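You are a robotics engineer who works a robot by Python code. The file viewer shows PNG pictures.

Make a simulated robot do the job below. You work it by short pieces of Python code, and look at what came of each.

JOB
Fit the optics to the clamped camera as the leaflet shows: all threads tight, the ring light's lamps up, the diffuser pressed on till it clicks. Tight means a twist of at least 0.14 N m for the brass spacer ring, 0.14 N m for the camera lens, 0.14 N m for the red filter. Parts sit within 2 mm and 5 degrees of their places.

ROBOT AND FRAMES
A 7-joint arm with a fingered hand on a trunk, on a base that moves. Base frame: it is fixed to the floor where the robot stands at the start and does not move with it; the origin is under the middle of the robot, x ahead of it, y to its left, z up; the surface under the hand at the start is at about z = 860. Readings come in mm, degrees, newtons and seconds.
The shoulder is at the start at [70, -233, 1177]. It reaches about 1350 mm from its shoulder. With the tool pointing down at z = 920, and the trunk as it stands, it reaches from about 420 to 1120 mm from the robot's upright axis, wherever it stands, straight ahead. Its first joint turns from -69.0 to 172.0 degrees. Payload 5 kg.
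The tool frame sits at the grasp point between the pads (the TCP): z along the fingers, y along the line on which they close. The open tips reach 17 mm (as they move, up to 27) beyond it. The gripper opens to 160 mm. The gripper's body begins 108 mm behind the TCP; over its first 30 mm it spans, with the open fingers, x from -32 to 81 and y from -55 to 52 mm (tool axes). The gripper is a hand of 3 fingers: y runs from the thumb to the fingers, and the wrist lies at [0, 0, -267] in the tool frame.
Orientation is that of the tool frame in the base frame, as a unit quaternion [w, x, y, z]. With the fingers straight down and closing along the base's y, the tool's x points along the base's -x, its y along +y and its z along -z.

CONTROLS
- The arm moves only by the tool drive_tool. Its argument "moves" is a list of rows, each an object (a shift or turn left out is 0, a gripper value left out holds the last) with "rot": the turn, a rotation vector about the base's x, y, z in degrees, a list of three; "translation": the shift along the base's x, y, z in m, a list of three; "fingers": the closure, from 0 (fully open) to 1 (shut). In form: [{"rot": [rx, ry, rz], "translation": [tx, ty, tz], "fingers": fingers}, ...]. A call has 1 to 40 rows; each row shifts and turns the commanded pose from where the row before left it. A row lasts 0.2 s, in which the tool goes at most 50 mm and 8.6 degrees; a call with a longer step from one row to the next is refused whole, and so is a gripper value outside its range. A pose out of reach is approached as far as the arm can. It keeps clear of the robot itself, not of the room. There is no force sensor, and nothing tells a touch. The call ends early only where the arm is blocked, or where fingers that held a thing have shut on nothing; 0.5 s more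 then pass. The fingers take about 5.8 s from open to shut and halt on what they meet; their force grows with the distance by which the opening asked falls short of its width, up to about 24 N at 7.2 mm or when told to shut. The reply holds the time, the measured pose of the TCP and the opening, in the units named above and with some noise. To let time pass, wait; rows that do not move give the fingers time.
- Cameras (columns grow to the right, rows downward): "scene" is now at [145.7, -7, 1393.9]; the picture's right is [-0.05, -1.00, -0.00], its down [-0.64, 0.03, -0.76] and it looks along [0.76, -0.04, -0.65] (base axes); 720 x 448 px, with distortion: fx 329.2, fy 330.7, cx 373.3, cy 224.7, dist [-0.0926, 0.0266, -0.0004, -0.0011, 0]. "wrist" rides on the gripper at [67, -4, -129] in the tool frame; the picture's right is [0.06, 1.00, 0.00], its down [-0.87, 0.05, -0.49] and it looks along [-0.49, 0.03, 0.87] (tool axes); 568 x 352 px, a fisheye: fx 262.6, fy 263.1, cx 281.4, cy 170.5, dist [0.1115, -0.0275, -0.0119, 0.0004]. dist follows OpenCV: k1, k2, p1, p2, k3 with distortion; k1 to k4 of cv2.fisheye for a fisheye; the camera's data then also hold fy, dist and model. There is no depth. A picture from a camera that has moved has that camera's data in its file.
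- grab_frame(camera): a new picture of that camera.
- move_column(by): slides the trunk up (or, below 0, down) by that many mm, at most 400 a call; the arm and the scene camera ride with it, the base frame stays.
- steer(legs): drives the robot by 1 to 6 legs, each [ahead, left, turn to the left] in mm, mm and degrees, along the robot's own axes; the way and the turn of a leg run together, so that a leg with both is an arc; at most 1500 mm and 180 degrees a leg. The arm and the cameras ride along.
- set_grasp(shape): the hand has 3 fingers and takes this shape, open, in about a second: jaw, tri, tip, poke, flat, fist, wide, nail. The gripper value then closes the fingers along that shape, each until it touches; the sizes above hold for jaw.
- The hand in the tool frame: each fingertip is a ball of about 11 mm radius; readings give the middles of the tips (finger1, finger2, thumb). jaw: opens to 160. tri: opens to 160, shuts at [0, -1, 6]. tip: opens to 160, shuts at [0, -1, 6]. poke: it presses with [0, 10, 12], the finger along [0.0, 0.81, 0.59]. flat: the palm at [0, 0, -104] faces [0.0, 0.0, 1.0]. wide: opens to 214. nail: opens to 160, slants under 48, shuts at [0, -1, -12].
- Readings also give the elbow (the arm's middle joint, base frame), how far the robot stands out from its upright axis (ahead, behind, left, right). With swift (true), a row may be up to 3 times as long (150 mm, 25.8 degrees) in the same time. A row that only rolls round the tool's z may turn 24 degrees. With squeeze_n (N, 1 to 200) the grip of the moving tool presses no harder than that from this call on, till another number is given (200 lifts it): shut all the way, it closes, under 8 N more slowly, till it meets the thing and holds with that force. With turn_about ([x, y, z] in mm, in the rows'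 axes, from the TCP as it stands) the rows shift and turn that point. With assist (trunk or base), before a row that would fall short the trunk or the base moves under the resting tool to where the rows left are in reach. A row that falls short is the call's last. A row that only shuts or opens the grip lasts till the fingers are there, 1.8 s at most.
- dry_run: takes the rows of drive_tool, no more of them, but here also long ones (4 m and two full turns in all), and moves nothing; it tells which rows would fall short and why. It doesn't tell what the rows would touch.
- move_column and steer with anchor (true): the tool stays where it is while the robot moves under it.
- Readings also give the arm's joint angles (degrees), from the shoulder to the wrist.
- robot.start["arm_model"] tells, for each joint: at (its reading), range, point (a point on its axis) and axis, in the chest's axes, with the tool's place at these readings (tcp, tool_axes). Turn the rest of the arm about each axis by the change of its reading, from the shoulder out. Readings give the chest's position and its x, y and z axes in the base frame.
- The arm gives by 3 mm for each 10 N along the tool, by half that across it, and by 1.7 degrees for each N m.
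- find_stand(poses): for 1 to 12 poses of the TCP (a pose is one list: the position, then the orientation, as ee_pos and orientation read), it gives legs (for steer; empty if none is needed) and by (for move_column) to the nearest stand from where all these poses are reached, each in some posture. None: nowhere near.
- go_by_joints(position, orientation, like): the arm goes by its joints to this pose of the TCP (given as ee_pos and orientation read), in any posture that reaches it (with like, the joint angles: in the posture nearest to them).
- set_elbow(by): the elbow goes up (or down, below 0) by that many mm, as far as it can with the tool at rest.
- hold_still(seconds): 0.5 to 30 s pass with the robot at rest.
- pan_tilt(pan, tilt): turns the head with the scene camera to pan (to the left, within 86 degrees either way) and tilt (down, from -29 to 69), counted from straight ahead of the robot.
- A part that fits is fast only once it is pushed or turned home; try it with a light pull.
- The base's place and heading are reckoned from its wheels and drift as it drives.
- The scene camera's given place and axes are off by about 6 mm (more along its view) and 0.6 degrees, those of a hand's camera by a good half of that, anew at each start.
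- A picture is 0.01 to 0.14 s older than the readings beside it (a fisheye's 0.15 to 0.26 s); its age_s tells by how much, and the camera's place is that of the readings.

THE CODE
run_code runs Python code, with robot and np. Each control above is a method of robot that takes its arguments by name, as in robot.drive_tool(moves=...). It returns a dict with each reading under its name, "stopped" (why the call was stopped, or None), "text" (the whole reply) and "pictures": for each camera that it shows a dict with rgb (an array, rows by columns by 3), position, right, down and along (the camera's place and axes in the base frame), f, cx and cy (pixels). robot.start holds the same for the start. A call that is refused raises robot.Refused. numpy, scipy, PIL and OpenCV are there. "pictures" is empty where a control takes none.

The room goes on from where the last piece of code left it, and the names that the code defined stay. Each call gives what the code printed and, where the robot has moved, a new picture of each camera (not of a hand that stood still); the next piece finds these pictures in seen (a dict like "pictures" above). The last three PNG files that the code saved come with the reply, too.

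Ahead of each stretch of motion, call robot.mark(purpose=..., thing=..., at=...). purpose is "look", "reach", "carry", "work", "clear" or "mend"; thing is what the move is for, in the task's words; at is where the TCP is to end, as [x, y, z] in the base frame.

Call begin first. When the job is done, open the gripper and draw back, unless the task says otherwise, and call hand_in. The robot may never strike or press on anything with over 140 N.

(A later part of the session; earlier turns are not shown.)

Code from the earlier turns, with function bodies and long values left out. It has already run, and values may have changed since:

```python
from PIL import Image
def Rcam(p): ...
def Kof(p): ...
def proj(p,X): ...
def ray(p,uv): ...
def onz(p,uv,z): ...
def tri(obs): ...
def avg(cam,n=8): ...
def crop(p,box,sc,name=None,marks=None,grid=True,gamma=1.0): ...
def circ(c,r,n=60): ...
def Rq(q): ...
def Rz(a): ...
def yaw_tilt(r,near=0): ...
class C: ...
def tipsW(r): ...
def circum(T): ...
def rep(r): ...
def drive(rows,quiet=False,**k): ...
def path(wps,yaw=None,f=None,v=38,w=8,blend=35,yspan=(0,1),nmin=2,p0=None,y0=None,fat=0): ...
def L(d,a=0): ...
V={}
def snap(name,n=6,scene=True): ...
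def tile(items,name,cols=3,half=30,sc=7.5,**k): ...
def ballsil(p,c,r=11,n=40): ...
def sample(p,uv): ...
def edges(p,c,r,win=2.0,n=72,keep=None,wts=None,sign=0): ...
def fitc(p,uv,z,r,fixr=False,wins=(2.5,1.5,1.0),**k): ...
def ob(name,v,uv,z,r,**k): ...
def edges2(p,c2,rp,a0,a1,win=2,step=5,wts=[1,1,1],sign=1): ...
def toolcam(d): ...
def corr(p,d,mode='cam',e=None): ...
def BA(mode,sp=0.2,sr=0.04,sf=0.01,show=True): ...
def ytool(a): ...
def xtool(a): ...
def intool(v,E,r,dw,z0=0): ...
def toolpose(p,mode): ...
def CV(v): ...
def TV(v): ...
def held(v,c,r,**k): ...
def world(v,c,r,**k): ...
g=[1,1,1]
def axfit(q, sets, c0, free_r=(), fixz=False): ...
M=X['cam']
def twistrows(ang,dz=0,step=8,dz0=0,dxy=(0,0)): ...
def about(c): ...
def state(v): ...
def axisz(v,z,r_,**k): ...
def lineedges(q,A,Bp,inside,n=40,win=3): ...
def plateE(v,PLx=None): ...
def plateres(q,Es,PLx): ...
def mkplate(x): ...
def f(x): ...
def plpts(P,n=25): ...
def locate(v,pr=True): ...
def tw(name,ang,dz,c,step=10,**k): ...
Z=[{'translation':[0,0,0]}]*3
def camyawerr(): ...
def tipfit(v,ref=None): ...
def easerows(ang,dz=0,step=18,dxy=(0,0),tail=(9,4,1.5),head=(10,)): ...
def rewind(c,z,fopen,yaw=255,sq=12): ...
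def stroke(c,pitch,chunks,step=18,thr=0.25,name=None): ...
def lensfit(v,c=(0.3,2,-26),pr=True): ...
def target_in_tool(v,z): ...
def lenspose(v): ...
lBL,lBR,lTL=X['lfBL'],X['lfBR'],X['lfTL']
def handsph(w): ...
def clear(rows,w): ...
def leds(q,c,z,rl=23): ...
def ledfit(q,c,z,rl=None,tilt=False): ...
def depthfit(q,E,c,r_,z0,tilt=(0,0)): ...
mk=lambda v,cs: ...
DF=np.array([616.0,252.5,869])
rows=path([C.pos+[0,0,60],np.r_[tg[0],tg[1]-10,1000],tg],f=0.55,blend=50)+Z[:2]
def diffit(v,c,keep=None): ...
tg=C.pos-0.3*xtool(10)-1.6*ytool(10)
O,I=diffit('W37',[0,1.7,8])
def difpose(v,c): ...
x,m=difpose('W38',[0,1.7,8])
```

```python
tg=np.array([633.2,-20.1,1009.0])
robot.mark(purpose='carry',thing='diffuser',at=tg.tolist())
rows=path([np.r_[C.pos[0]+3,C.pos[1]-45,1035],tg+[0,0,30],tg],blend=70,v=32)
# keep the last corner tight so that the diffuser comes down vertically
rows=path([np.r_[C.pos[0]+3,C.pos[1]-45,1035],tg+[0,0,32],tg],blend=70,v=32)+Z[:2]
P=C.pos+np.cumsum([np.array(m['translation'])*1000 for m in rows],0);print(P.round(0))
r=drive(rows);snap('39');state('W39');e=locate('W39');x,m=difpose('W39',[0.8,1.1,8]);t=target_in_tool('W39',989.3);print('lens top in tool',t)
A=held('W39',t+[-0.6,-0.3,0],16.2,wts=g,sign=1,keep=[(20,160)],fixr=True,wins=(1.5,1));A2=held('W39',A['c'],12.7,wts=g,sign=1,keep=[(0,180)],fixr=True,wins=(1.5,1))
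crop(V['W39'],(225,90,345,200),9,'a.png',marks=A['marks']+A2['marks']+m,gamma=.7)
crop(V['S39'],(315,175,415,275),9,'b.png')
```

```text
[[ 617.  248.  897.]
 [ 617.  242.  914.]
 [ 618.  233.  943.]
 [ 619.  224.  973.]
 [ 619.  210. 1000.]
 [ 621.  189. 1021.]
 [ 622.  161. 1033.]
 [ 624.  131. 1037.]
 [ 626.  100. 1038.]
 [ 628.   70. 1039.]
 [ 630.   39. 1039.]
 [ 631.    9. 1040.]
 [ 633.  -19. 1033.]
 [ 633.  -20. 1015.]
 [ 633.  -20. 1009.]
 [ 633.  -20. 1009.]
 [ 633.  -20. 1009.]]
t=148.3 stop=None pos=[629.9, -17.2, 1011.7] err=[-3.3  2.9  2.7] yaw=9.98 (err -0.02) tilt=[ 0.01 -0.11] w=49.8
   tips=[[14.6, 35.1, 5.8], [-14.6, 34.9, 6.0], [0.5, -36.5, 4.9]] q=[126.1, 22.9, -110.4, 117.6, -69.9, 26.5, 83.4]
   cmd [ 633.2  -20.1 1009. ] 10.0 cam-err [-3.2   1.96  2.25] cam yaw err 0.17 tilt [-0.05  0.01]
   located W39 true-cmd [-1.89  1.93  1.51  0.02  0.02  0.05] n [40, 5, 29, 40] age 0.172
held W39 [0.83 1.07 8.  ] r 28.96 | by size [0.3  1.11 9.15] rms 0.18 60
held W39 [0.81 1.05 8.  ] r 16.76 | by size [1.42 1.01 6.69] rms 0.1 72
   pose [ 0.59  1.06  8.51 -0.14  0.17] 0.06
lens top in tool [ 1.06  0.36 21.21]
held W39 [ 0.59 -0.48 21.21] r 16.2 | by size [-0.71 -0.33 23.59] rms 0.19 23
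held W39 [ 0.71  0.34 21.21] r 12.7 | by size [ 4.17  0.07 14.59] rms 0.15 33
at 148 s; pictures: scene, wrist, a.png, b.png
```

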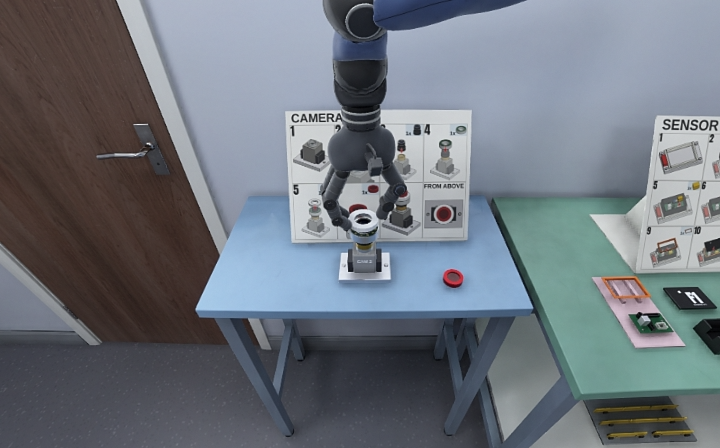

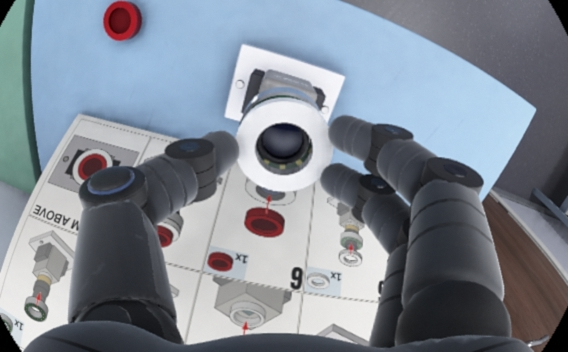

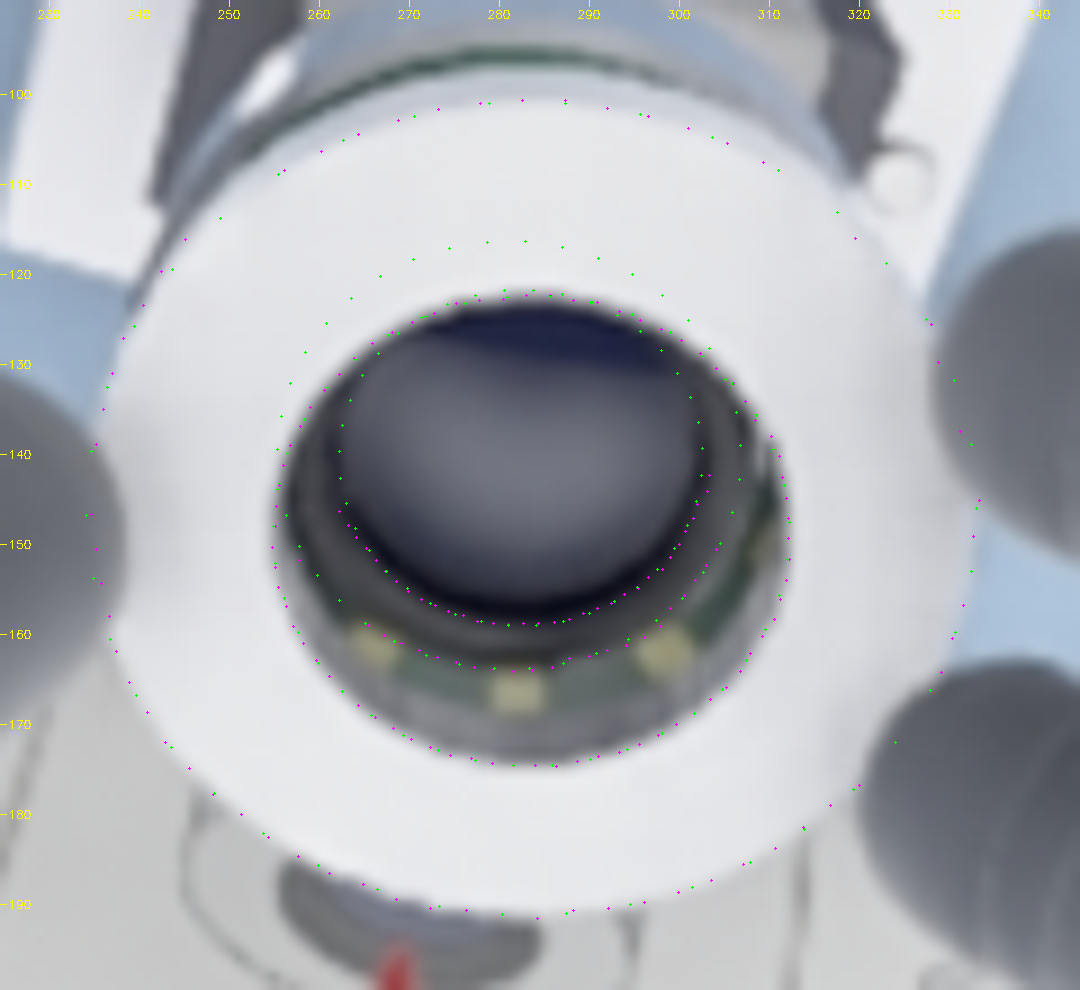

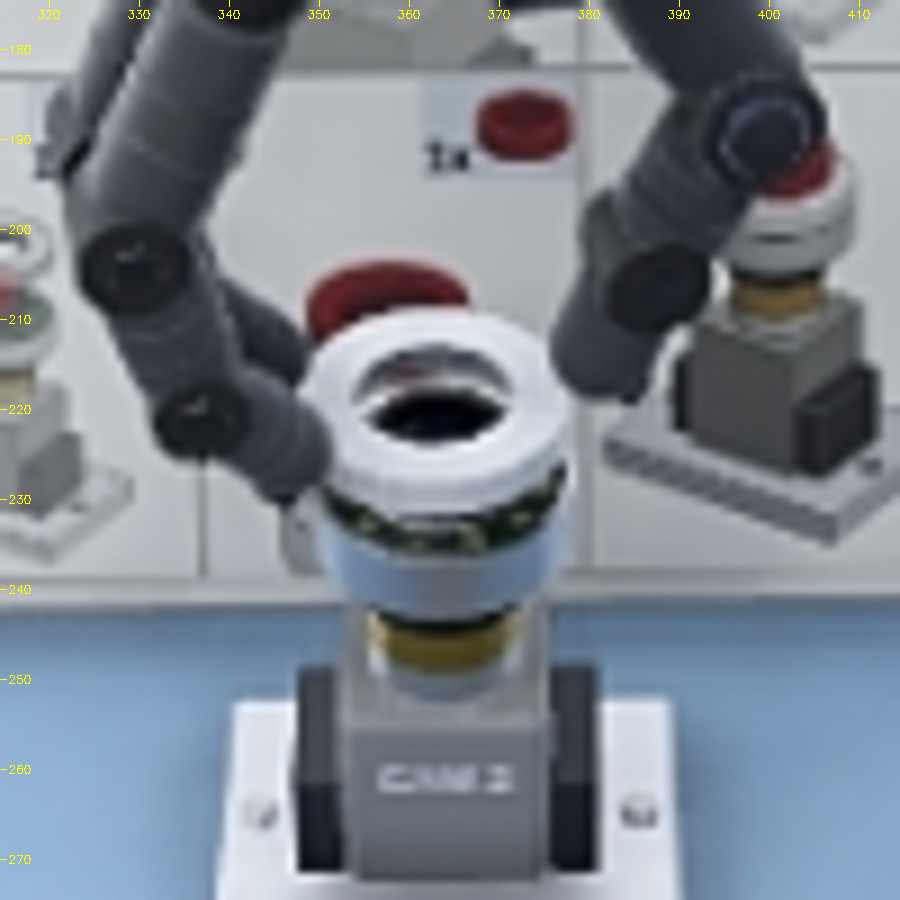

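```python
p1=C.pos-0.75*ytool(10)-0.1*xtool(10)+[0,0,-2.5];p2=np.r_[p1[:2],996.5]
robot.mark(purpose='carry',thing='diffuser',at=p2.tolist())
r=drive(path([p1,p2],v=3,blend=1)+Z[:2])
def difstate(n):
    snap(n);state('W'+n);e=locate('W'+n);x,m=difpose('W'+n,[0.8,1.1,8]);t=target_in_tool('W'+n,989.3);print('lens top in tool',t,'diffuser top z',round(C.pos[2]+e[2]-x[2],2))
    A2=held('W'+n,t+[-.4,0,0],12.7,wts=g,sign=1,keep=[(0,180)],fixr=True,wins=(1.5,1));F=axisz('S'+n,990,16.8,wts=g,sign=1);return m+A2['marks']
m=difstate('40')
crop(V['W40'],(225,90,345,200),9,'a.png',marks=m,gamma=.7)
crop(V['S40'],(325,190,405,265),11,'b.png')
```

```text
t=150.2 stop=None pos=[630.4, -18.3, 1000.7] err=[-3.03  2.52  4.2 ] yaw=9.98 (err -0.02) tilt=[0. 0.] w=48.4
   tips=[[15.3, 36.0, 6.0], [-14.6, 34.9, 6.0], [0.0, -34.6, 5.1]] q=[125.2, 23.0, -110.7, 117.9, -69.6, 25.3, 83.5]
   cmd [633.43 -20.82 996.5 ] 10.0 cam-err [-2.94  0.89  3.09] cam yaw err 0.17 tilt [-0.01  0.01]
   located W40 true-cmd [-1.62  1.23  1.59  0.02  0.02  0.09] n [40, 5, 22, 40] age 0.172
held W40 [2.26 1.32 8.  ] r 29.57 | by size [3.03 1.25 6.26] rms 0.28 52
held W40 [0.97 1.44 8.  ] r 16.6 | by size [0.98 1.43 8.  ] rms 0.13 72
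   pose [ 0.71  1.46  8.49  1.69 -0.66] 0.08
lens top in tool [1.31 1.85 8.79] diffuser top z 989.61
held W40 [-0.6   1.98  8.79] r 12.7 | by size [0.54 1.88 6.85] rms 0.21 31
axis height S40 [629.89 -17.77 989.62] r 16.44 0.12
at 150 s; pictures: scene, wrist, a.png, b.png
```

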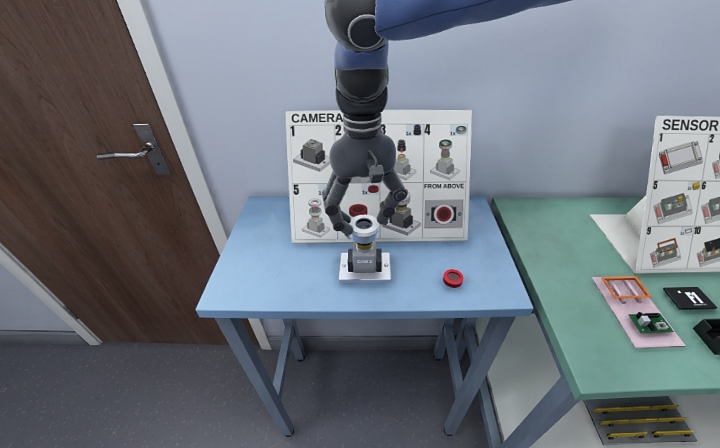

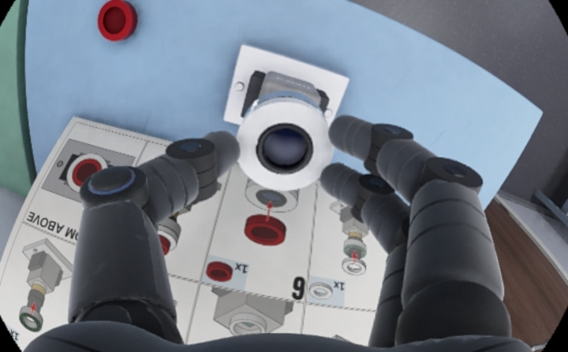

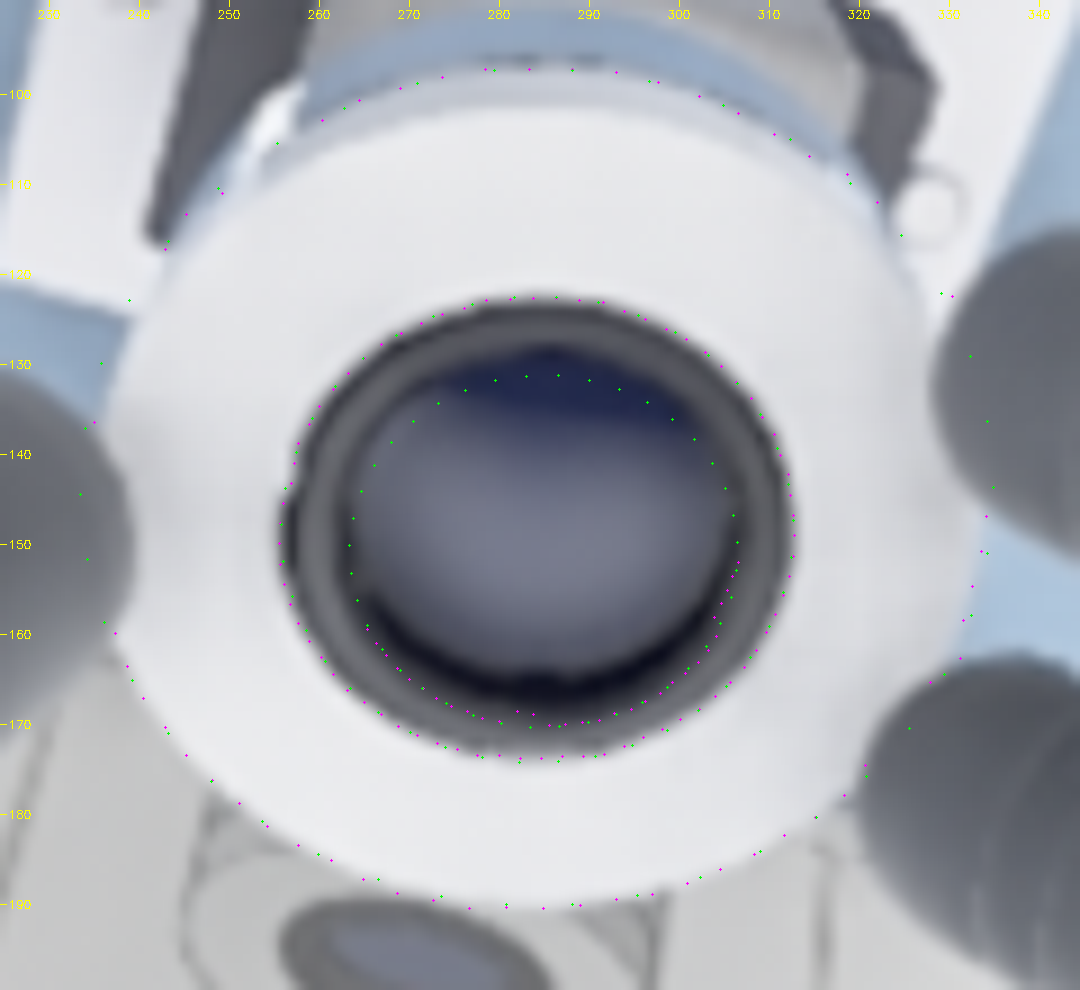

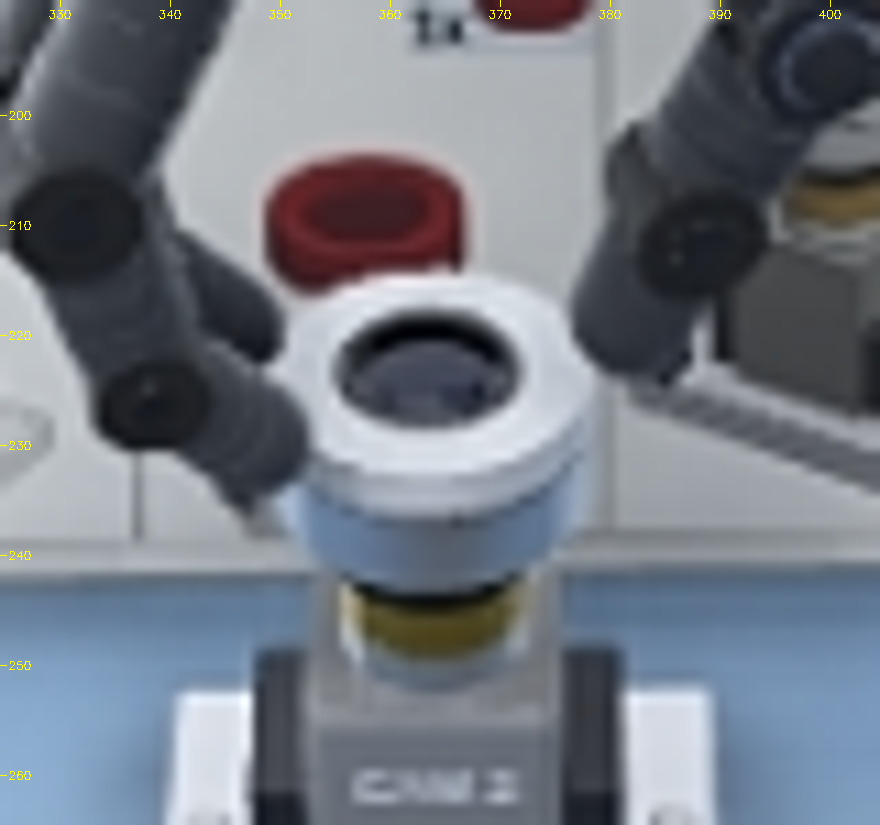

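```python
def diffit(v,c,keep=None):
    O=held(v,c,29.05,wts=[1,0,0],sign=-1,keep=keep,wins=(1.8,1.2,1));I=held(v,O['c'],16.7,wts=[1,0,0],sign=1,wins=(2,1));return O,I
robot.mark(purpose='work',thing='diffuser',at=(C.pos+[0,0,-6]).tolist())
r=drive(path([C.pos+[0,0,-6.5]],v=1.6,f=1.0)+Z[:2],squeeze_n=18)
m=difstate('41')
tile([('W40',285,145),('W41',285,145)],'a.png',cols=2,half=58,sc=6,gamma=.7)
tile([('S40',364,232),('S41',364,232)],'b.png',cols=2,half=26,sc=11)
```

```text
t=152.5 stop=None pos=[630.1, -19.1, 997.6] err=[-3.33  1.72  7.6 ] yaw=10.10 (err 0.10) tilt=[ 0.12 -0.1 ] w=49.0
   tips=[[15.1, 34.7, 6.5], [-15.3, 34.6, 5.6], [-0.7, -34.5, 3.8]] q=[124.9, 22.9, -110.7, 117.9, -69.6, 25.0, 83.5]
   cmd [633.43 -20.82 990.  ] 10.0 cam-err [-3.42  2.24  8.27] cam yaw err 0.19 tilt [0.13 0.07]
   located W41 true-cmd [-1.39  1.45  5.21  0.    0.    0.11] n [40, 5, 0, 40] age 0.155
held W41 [0.42 1.19 8.  ] r 29.27 | by size [0.89 1.14 6.98] rms 0.13 55
held W41 [0.41 1.26 8.  ] r 16.93 | by size [1.27 1.19 6.17] rms 0.1 72
   pose [ 0.97  1.2   6.78  0.29 -0.01] 0.06
lens top in tool [1.57 1.67 5.91] diffuser top z 988.43
held W41 [1.24 1.44 5.91] r 12.7 | by size [3.51 1.19 1.95] rms 0.18 28
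axis height S41 [629.89 -17.82 989.23] r 16.76 0.1
at 152 s; pictures: scene, wrist, a.png, b.png
```

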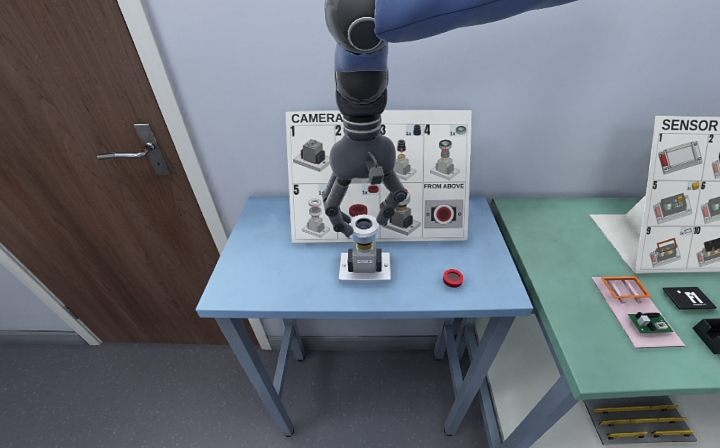

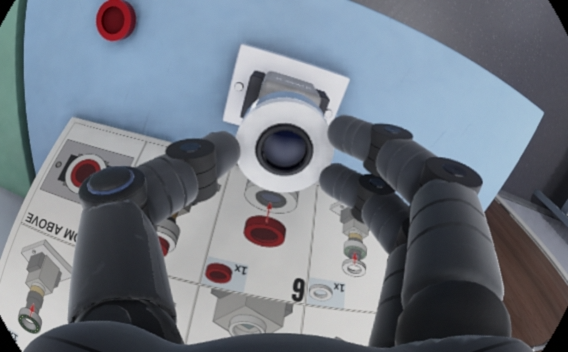

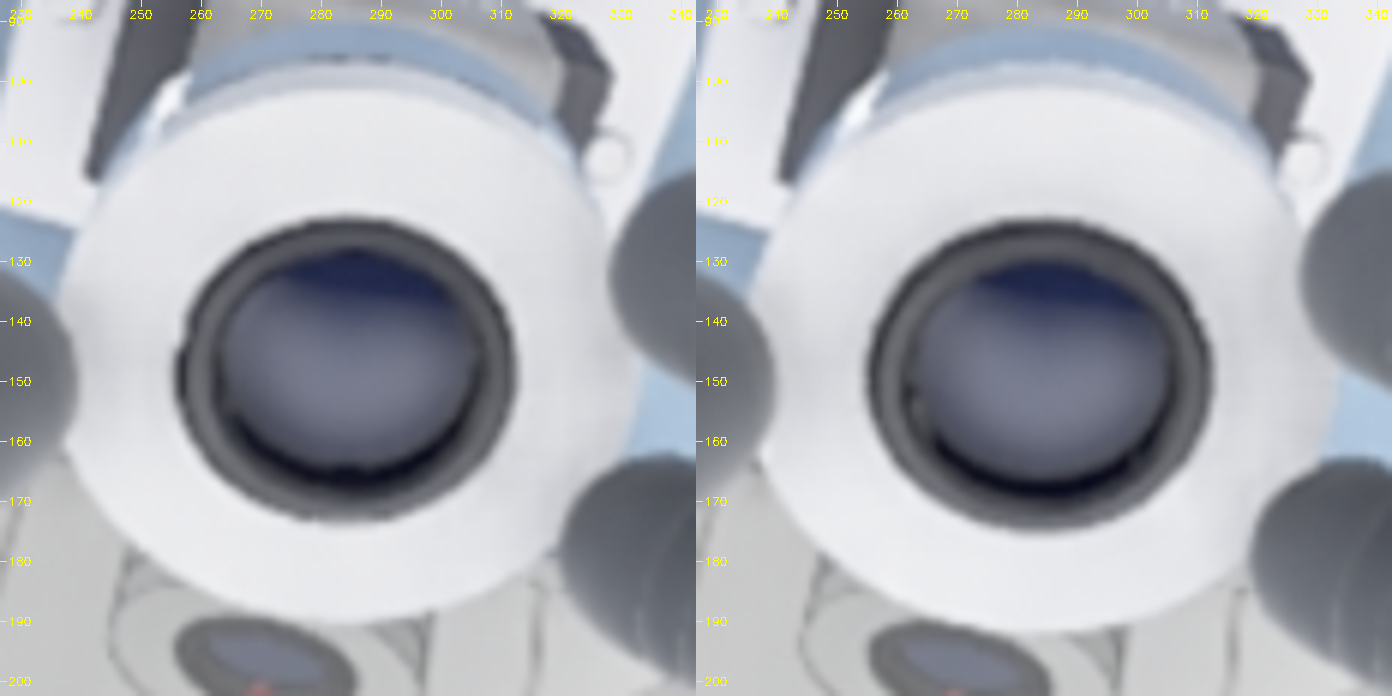

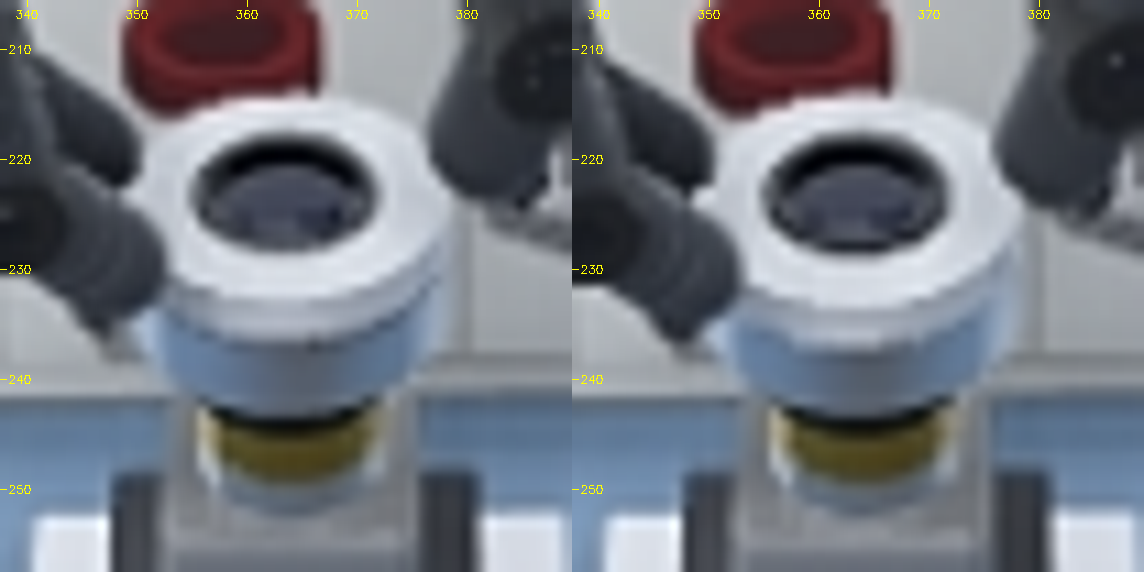

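```python
r=drive(path([C.pos+[0,0,-3.5]],v=1.6)+Z[:1]);m=difstate('42')
r=drive(path([np.r_[C.pos[:2],997.5]],v=3.5)+Z[:2]);m=difstate('43')
tile([('W42',285,145),('W43',285,145)],'a.png',cols=2,half=58,sc=6,gamma=.7)
tile([('S42',364,232),('S43',364,232)],'b.png',cols=2,half=26,sc=11)
```

```text
t=153.6 stop=None pos=[630.8, -18.8, 996.8] err=[-2.63  2.02 10.3 ] yaw=10.10 (err 0.10) tilt=[ 0.24 -0.09] w=49.6
   tips=[[14.4, 34.3, 5.7], [-15.3, 34.6, 5.6], [-0.7, -34.5, 3.8]] q=[124.8, 22.9, -110.7, 117.8, -69.6, 24.9, 83.5]
   cmd [633.43 -20.82 986.5 ] 10.0 cam-err [-1.92  2.43  9.81] cam yaw err 0.23 tilt [0.09 0.  ]
   located W42 true-cmd [-1.31  1.83  8.34  0.   -0.    0.12] n [40, 5, 0, 39] age 0.172
held W42 [0.13 0.79 8.  ] r 29.37 | by size [0.84 0.74 6.48] rms 0.12 58
held W42 [0.14 0.9  8.  ] r 16.99 | by size [1.26 0.83 5.61] rms 0.11 72
   pose [ 0.87  0.83  6.43  0.   -0.14] 0.08
lens top in tool [1.72 1.31 5.54] diffuser top z 988.41
held W42 [1.09 1.15 5.54] r 12.7 | by size [2.   1.04 4.03] rms 0.22 28
axis height S42 [629.89 -17.84 989.16] r 16.75 0.11
t=155.5 stop=None pos=[629.5, -18.3, 1003.4] err=[-3.93  2.52  5.9 ] yaw=10.10 (err 0.10) tilt=[ 0.13 -0.22] w=41.3
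   tips=[[15.2, 32.4, 7.2], [-15.0, 31.9, 6.7], [-0.4, -28.0, 4.6]] q=[125.2, 23.0, -110.3, 117.8, -70.1, 25.6, 83.4]
   cmd [633.43 -20.82 997.5 ] 10.0 cam-err [-1.91  1.17  6.36] cam yaw err 0.06 tilt [ 0.08 -0.12]
   located W43 true-cmd [-1.56  1.58  4.48  0.01  0.01  0.1 ] n [40, 5, 21, 40] age 0.171
held W43 [2.74 0.06 8.  ] r 28.58 | by size [ 1.73  0.1  10.23] rms 0.13 35
held W43 [3.1  0.43 8.  ] r 16.33 | by size [ 1.74  0.5  11.08] rms 0.21 72
   pose [ 1.5   0.39 11.57  0.45  2.31] 0.08
lens top in tool [ 1.42  1.52 12.68] diffuser top z 990.41
held W43 [ 0.9   1.17 12.68] r 12.7 | by size [3.06 0.94 8.84] rms 0.2 29
axis height S43 [629.88 -18.62 989.3 ] r 16.63 0.12
at 156 s; pictures: scene, wrist, a.png, b.png
```

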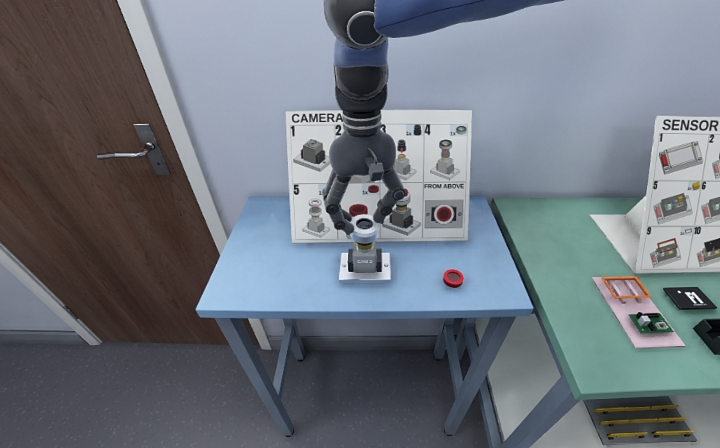

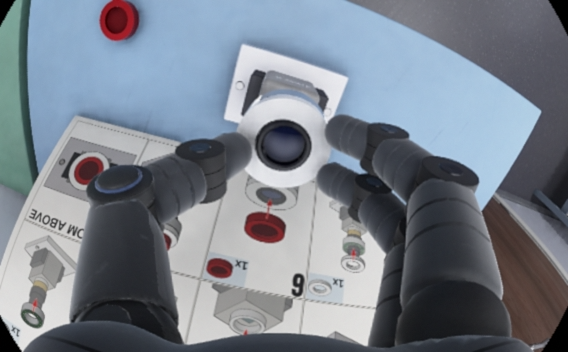

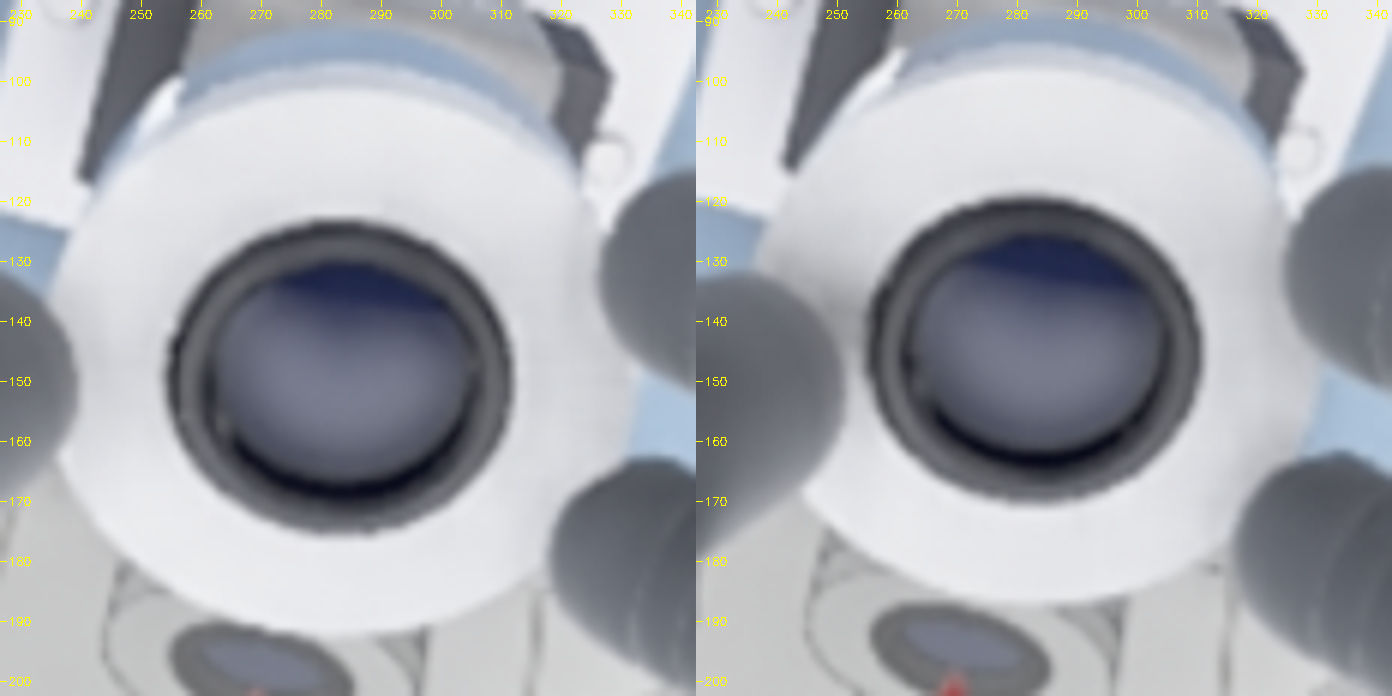

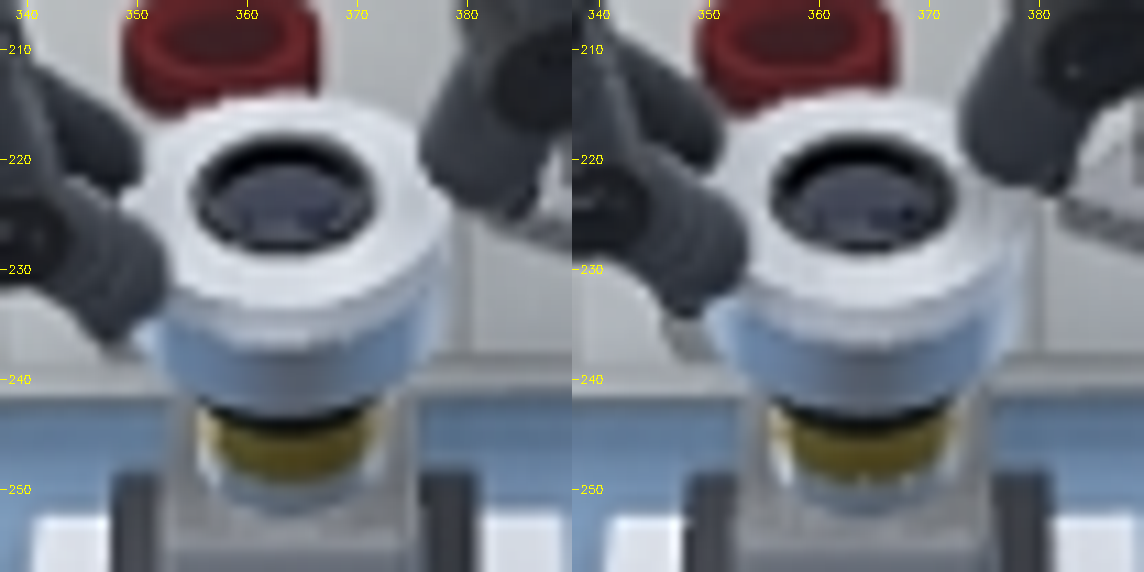

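```python
def rect(v,z=975,half=45,sc=7):
    q=CV(v);c=np.array([M[0],M[1],z]);d=c-q['position'];d/=np.linalg.norm(d);a=np.cross(d,[0,0,1.]);a/=np.linalg.norm(a);b=np.cross(d,a)
    t=np.arange(-half,half,1/sc);gx,gy=np.meshgrid(t,t);P=c+np.outer(gx.ravel(),a)+np.outer(gy.ravel(),b)
    return np.clip(sample(q,proj(q,P)).reshape(len(t),len(t),3),0,255)
a,b,c=rect('S40'),rect('S42'),rect('S43')
Image.fromarray(np.vstack([np.hstack([b,c]),np.hstack([np.clip(128+2*(b-a),0,255),np.clip(128+2*(c-b),0,255)])]).astype(np.uint8)).save('a.png')
for v in('W40','W42','W43'):
    q=TV(v);zc={'W40':8.5,'W42':6.4,'W43':11.6}[v];c0=np.array([1,1,zc])
ims=[crop(V[v],(232,82,336,135),12,gamma=1.6) for v in('W40','W42','W43')];Image.fromarray(np.vstack(ims)).save('b.png')
```

```text
at 156 s; pictures: a.png, b.png
```

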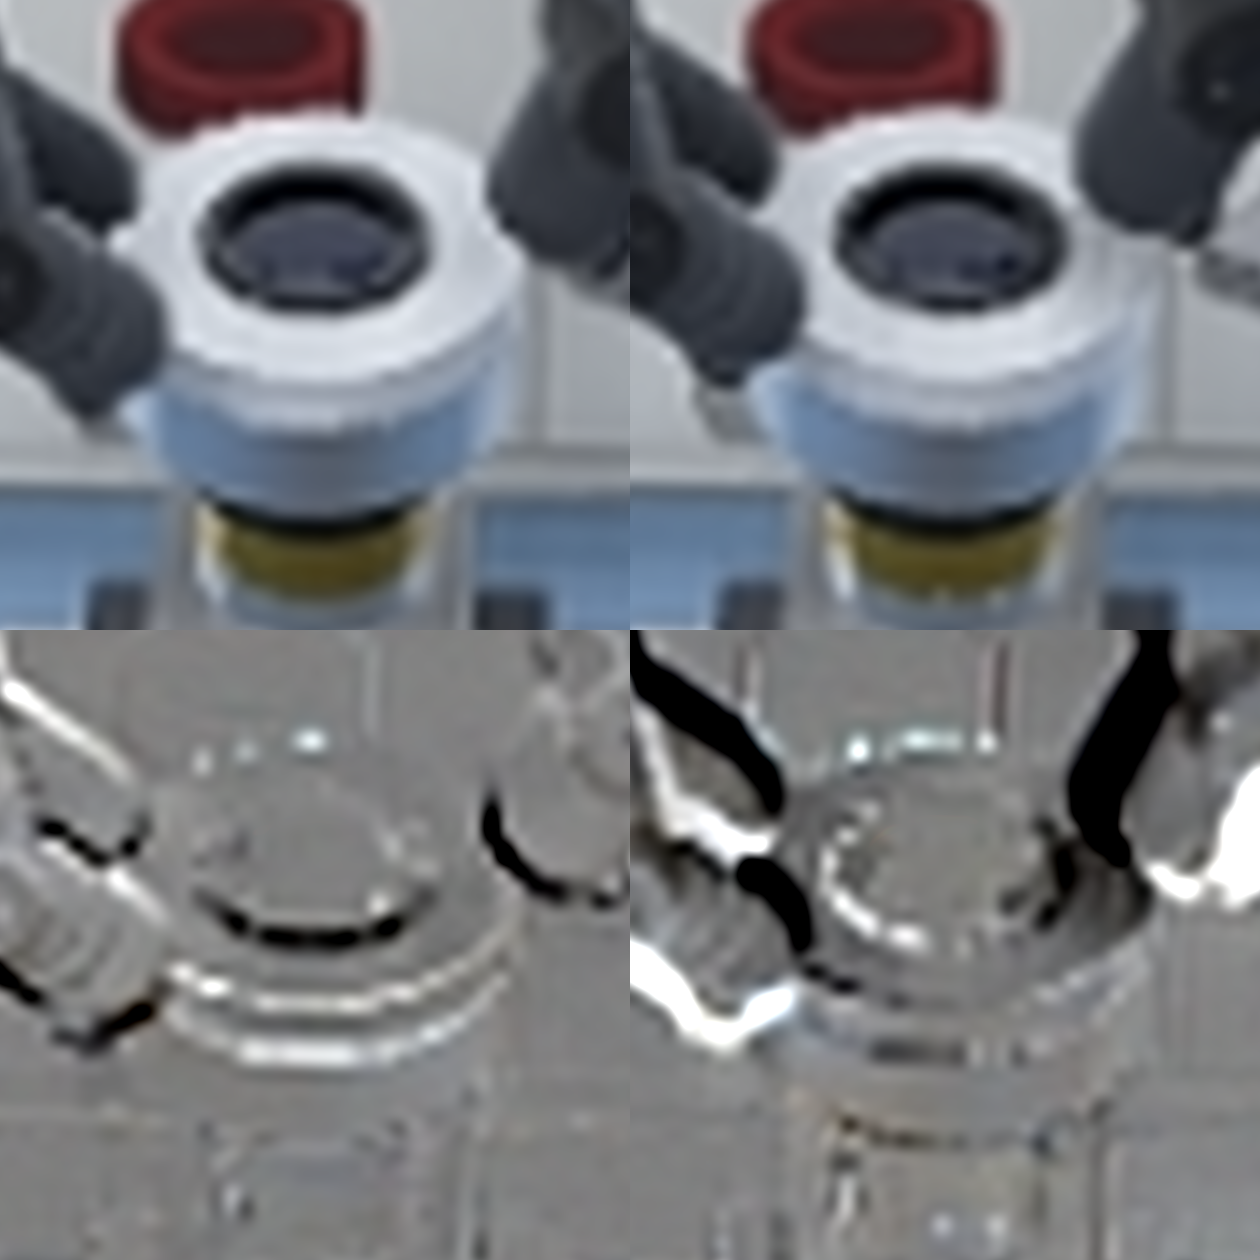

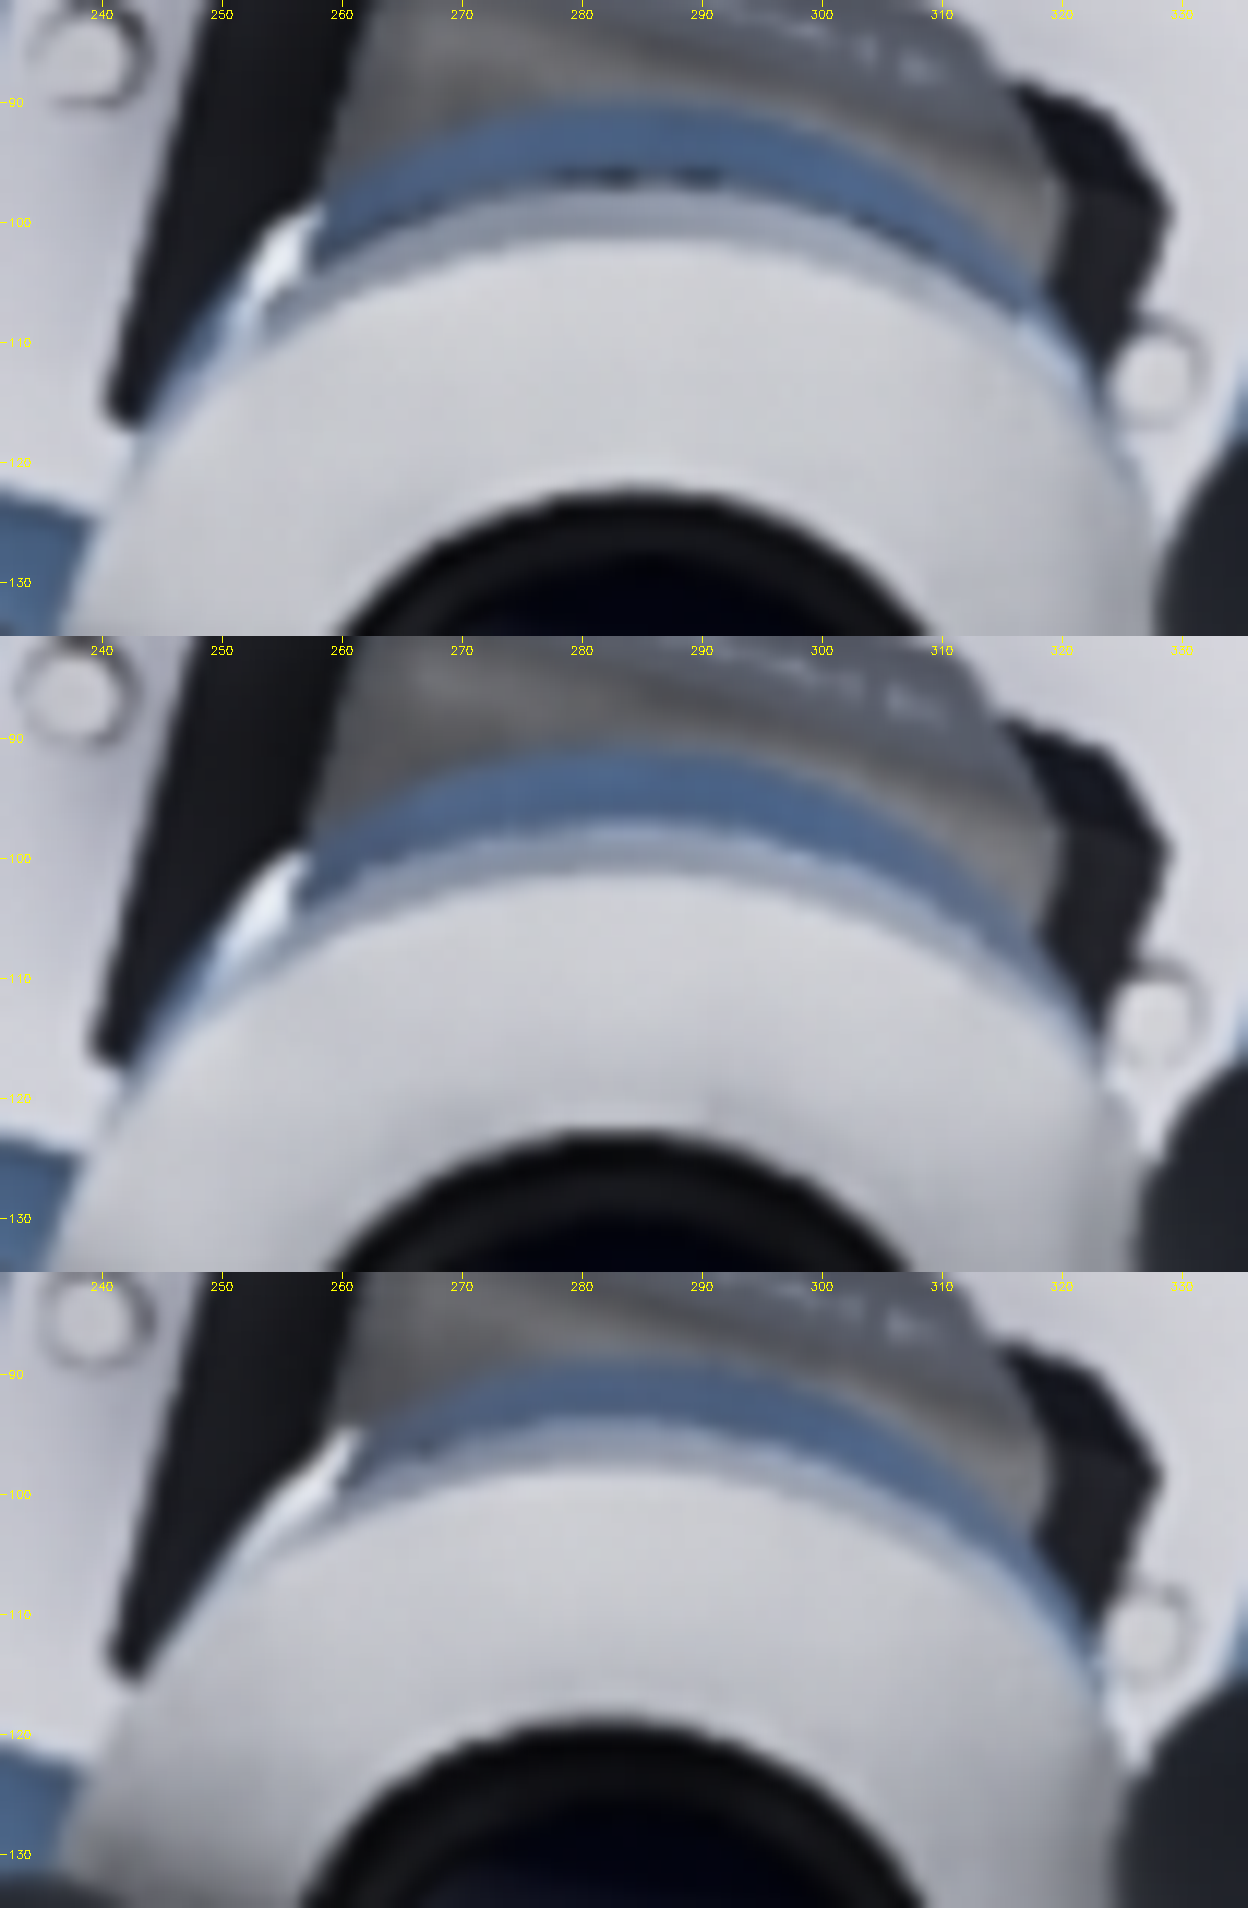

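```python
robot.mark(purpose='clear',thing='diffuser',at=C.pos.tolist())
r=drive([{'fingers':0.58}]+Z[:2]);m=difstate('44')
tile([('W42',285,145),('W44',285,145)],'a.png',cols=2,half=58,sc=6,gamma=.7)
# rectify leaflet panels
ex=(lBR-lBL)/np.linalg.norm(lBR-lBL);ey=(lTL-lBL);ey-=ex*(ey@ex);ey/=np.linalg.norm(ey)
def lrect(v,a0,a1,b0,b1,sc=6):
    q=V[v].get('q',CV(v));ga,gb=np.meshgrid(np.arange(a0,a1,1/sc),np.arange(b1,b0,-1/sc));P=lBL+np.outer(ga.ravel(),ex)+np.outer(gb.ravel(),ey)
    return np.clip(sample(q,proj(q,P)).reshape(*ga.shape,3),0,255).astype(np.uint8)
Image.fromarray(np.hstack([lrect('W6',105,215,5,135),lrect('W1',205,315,5,135)])).save('b.png')
a,b=rect('S42'),rect('S44');Image.fromarray(np.hstack([b,np.clip(128+2*(b-a),0,255)]).astype(np.uint8)).save('c.png')
```

```text
t=156.9 stop=None pos=[630.5, -19.1, 1001.4] err=[-2.93  1.72  3.9 ] yaw=10.10 (err 0.10) tilt=[0. 0.] w=67.2
   tips=[[15.4, 44.4, 6.4], [-15.1, 44.0, 6.2], [0.8, -46.0, 4.3]] q=[125.1, 23.1, -110.4, 117.8, -70.0, 25.4, 83.4]
   cmd [633.43 -20.82 997.5 ] 10.0 cam-err [-1.84  0.95  3.45] cam yaw err 0.23 tilt [-0.05  0.01]
   located W44 true-cmd [-1.16  0.53  1.82  0.01  0.01  0.01] n [40, 6, 30, 40] age 0.171
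held W44 [2.38 2.41 8.  ] r 28.64 | by size [1.49 2.49 9.97] rms 0.12 68
held W44 [2.41 2.42 8.  ] r 16.53 | by size [1.74 2.48 9.46] rms 0.1 72
   pose [ 1.45  2.51 10.11 -0.09 -0.06] 0.05
lens top in tool [ 1.63  2.61 10.02] diffuser top z 989.21
held W44 [ 1.02  2.72 10.02] r 12.7 | by size [-2.23  3.39 15.24] rms 0.38 31
axis height S44 [629.89 -17.81 989.21] r 16.73 0.12
at 157 s; pictures: scene, wrist, a.png, b.png, c.png
```

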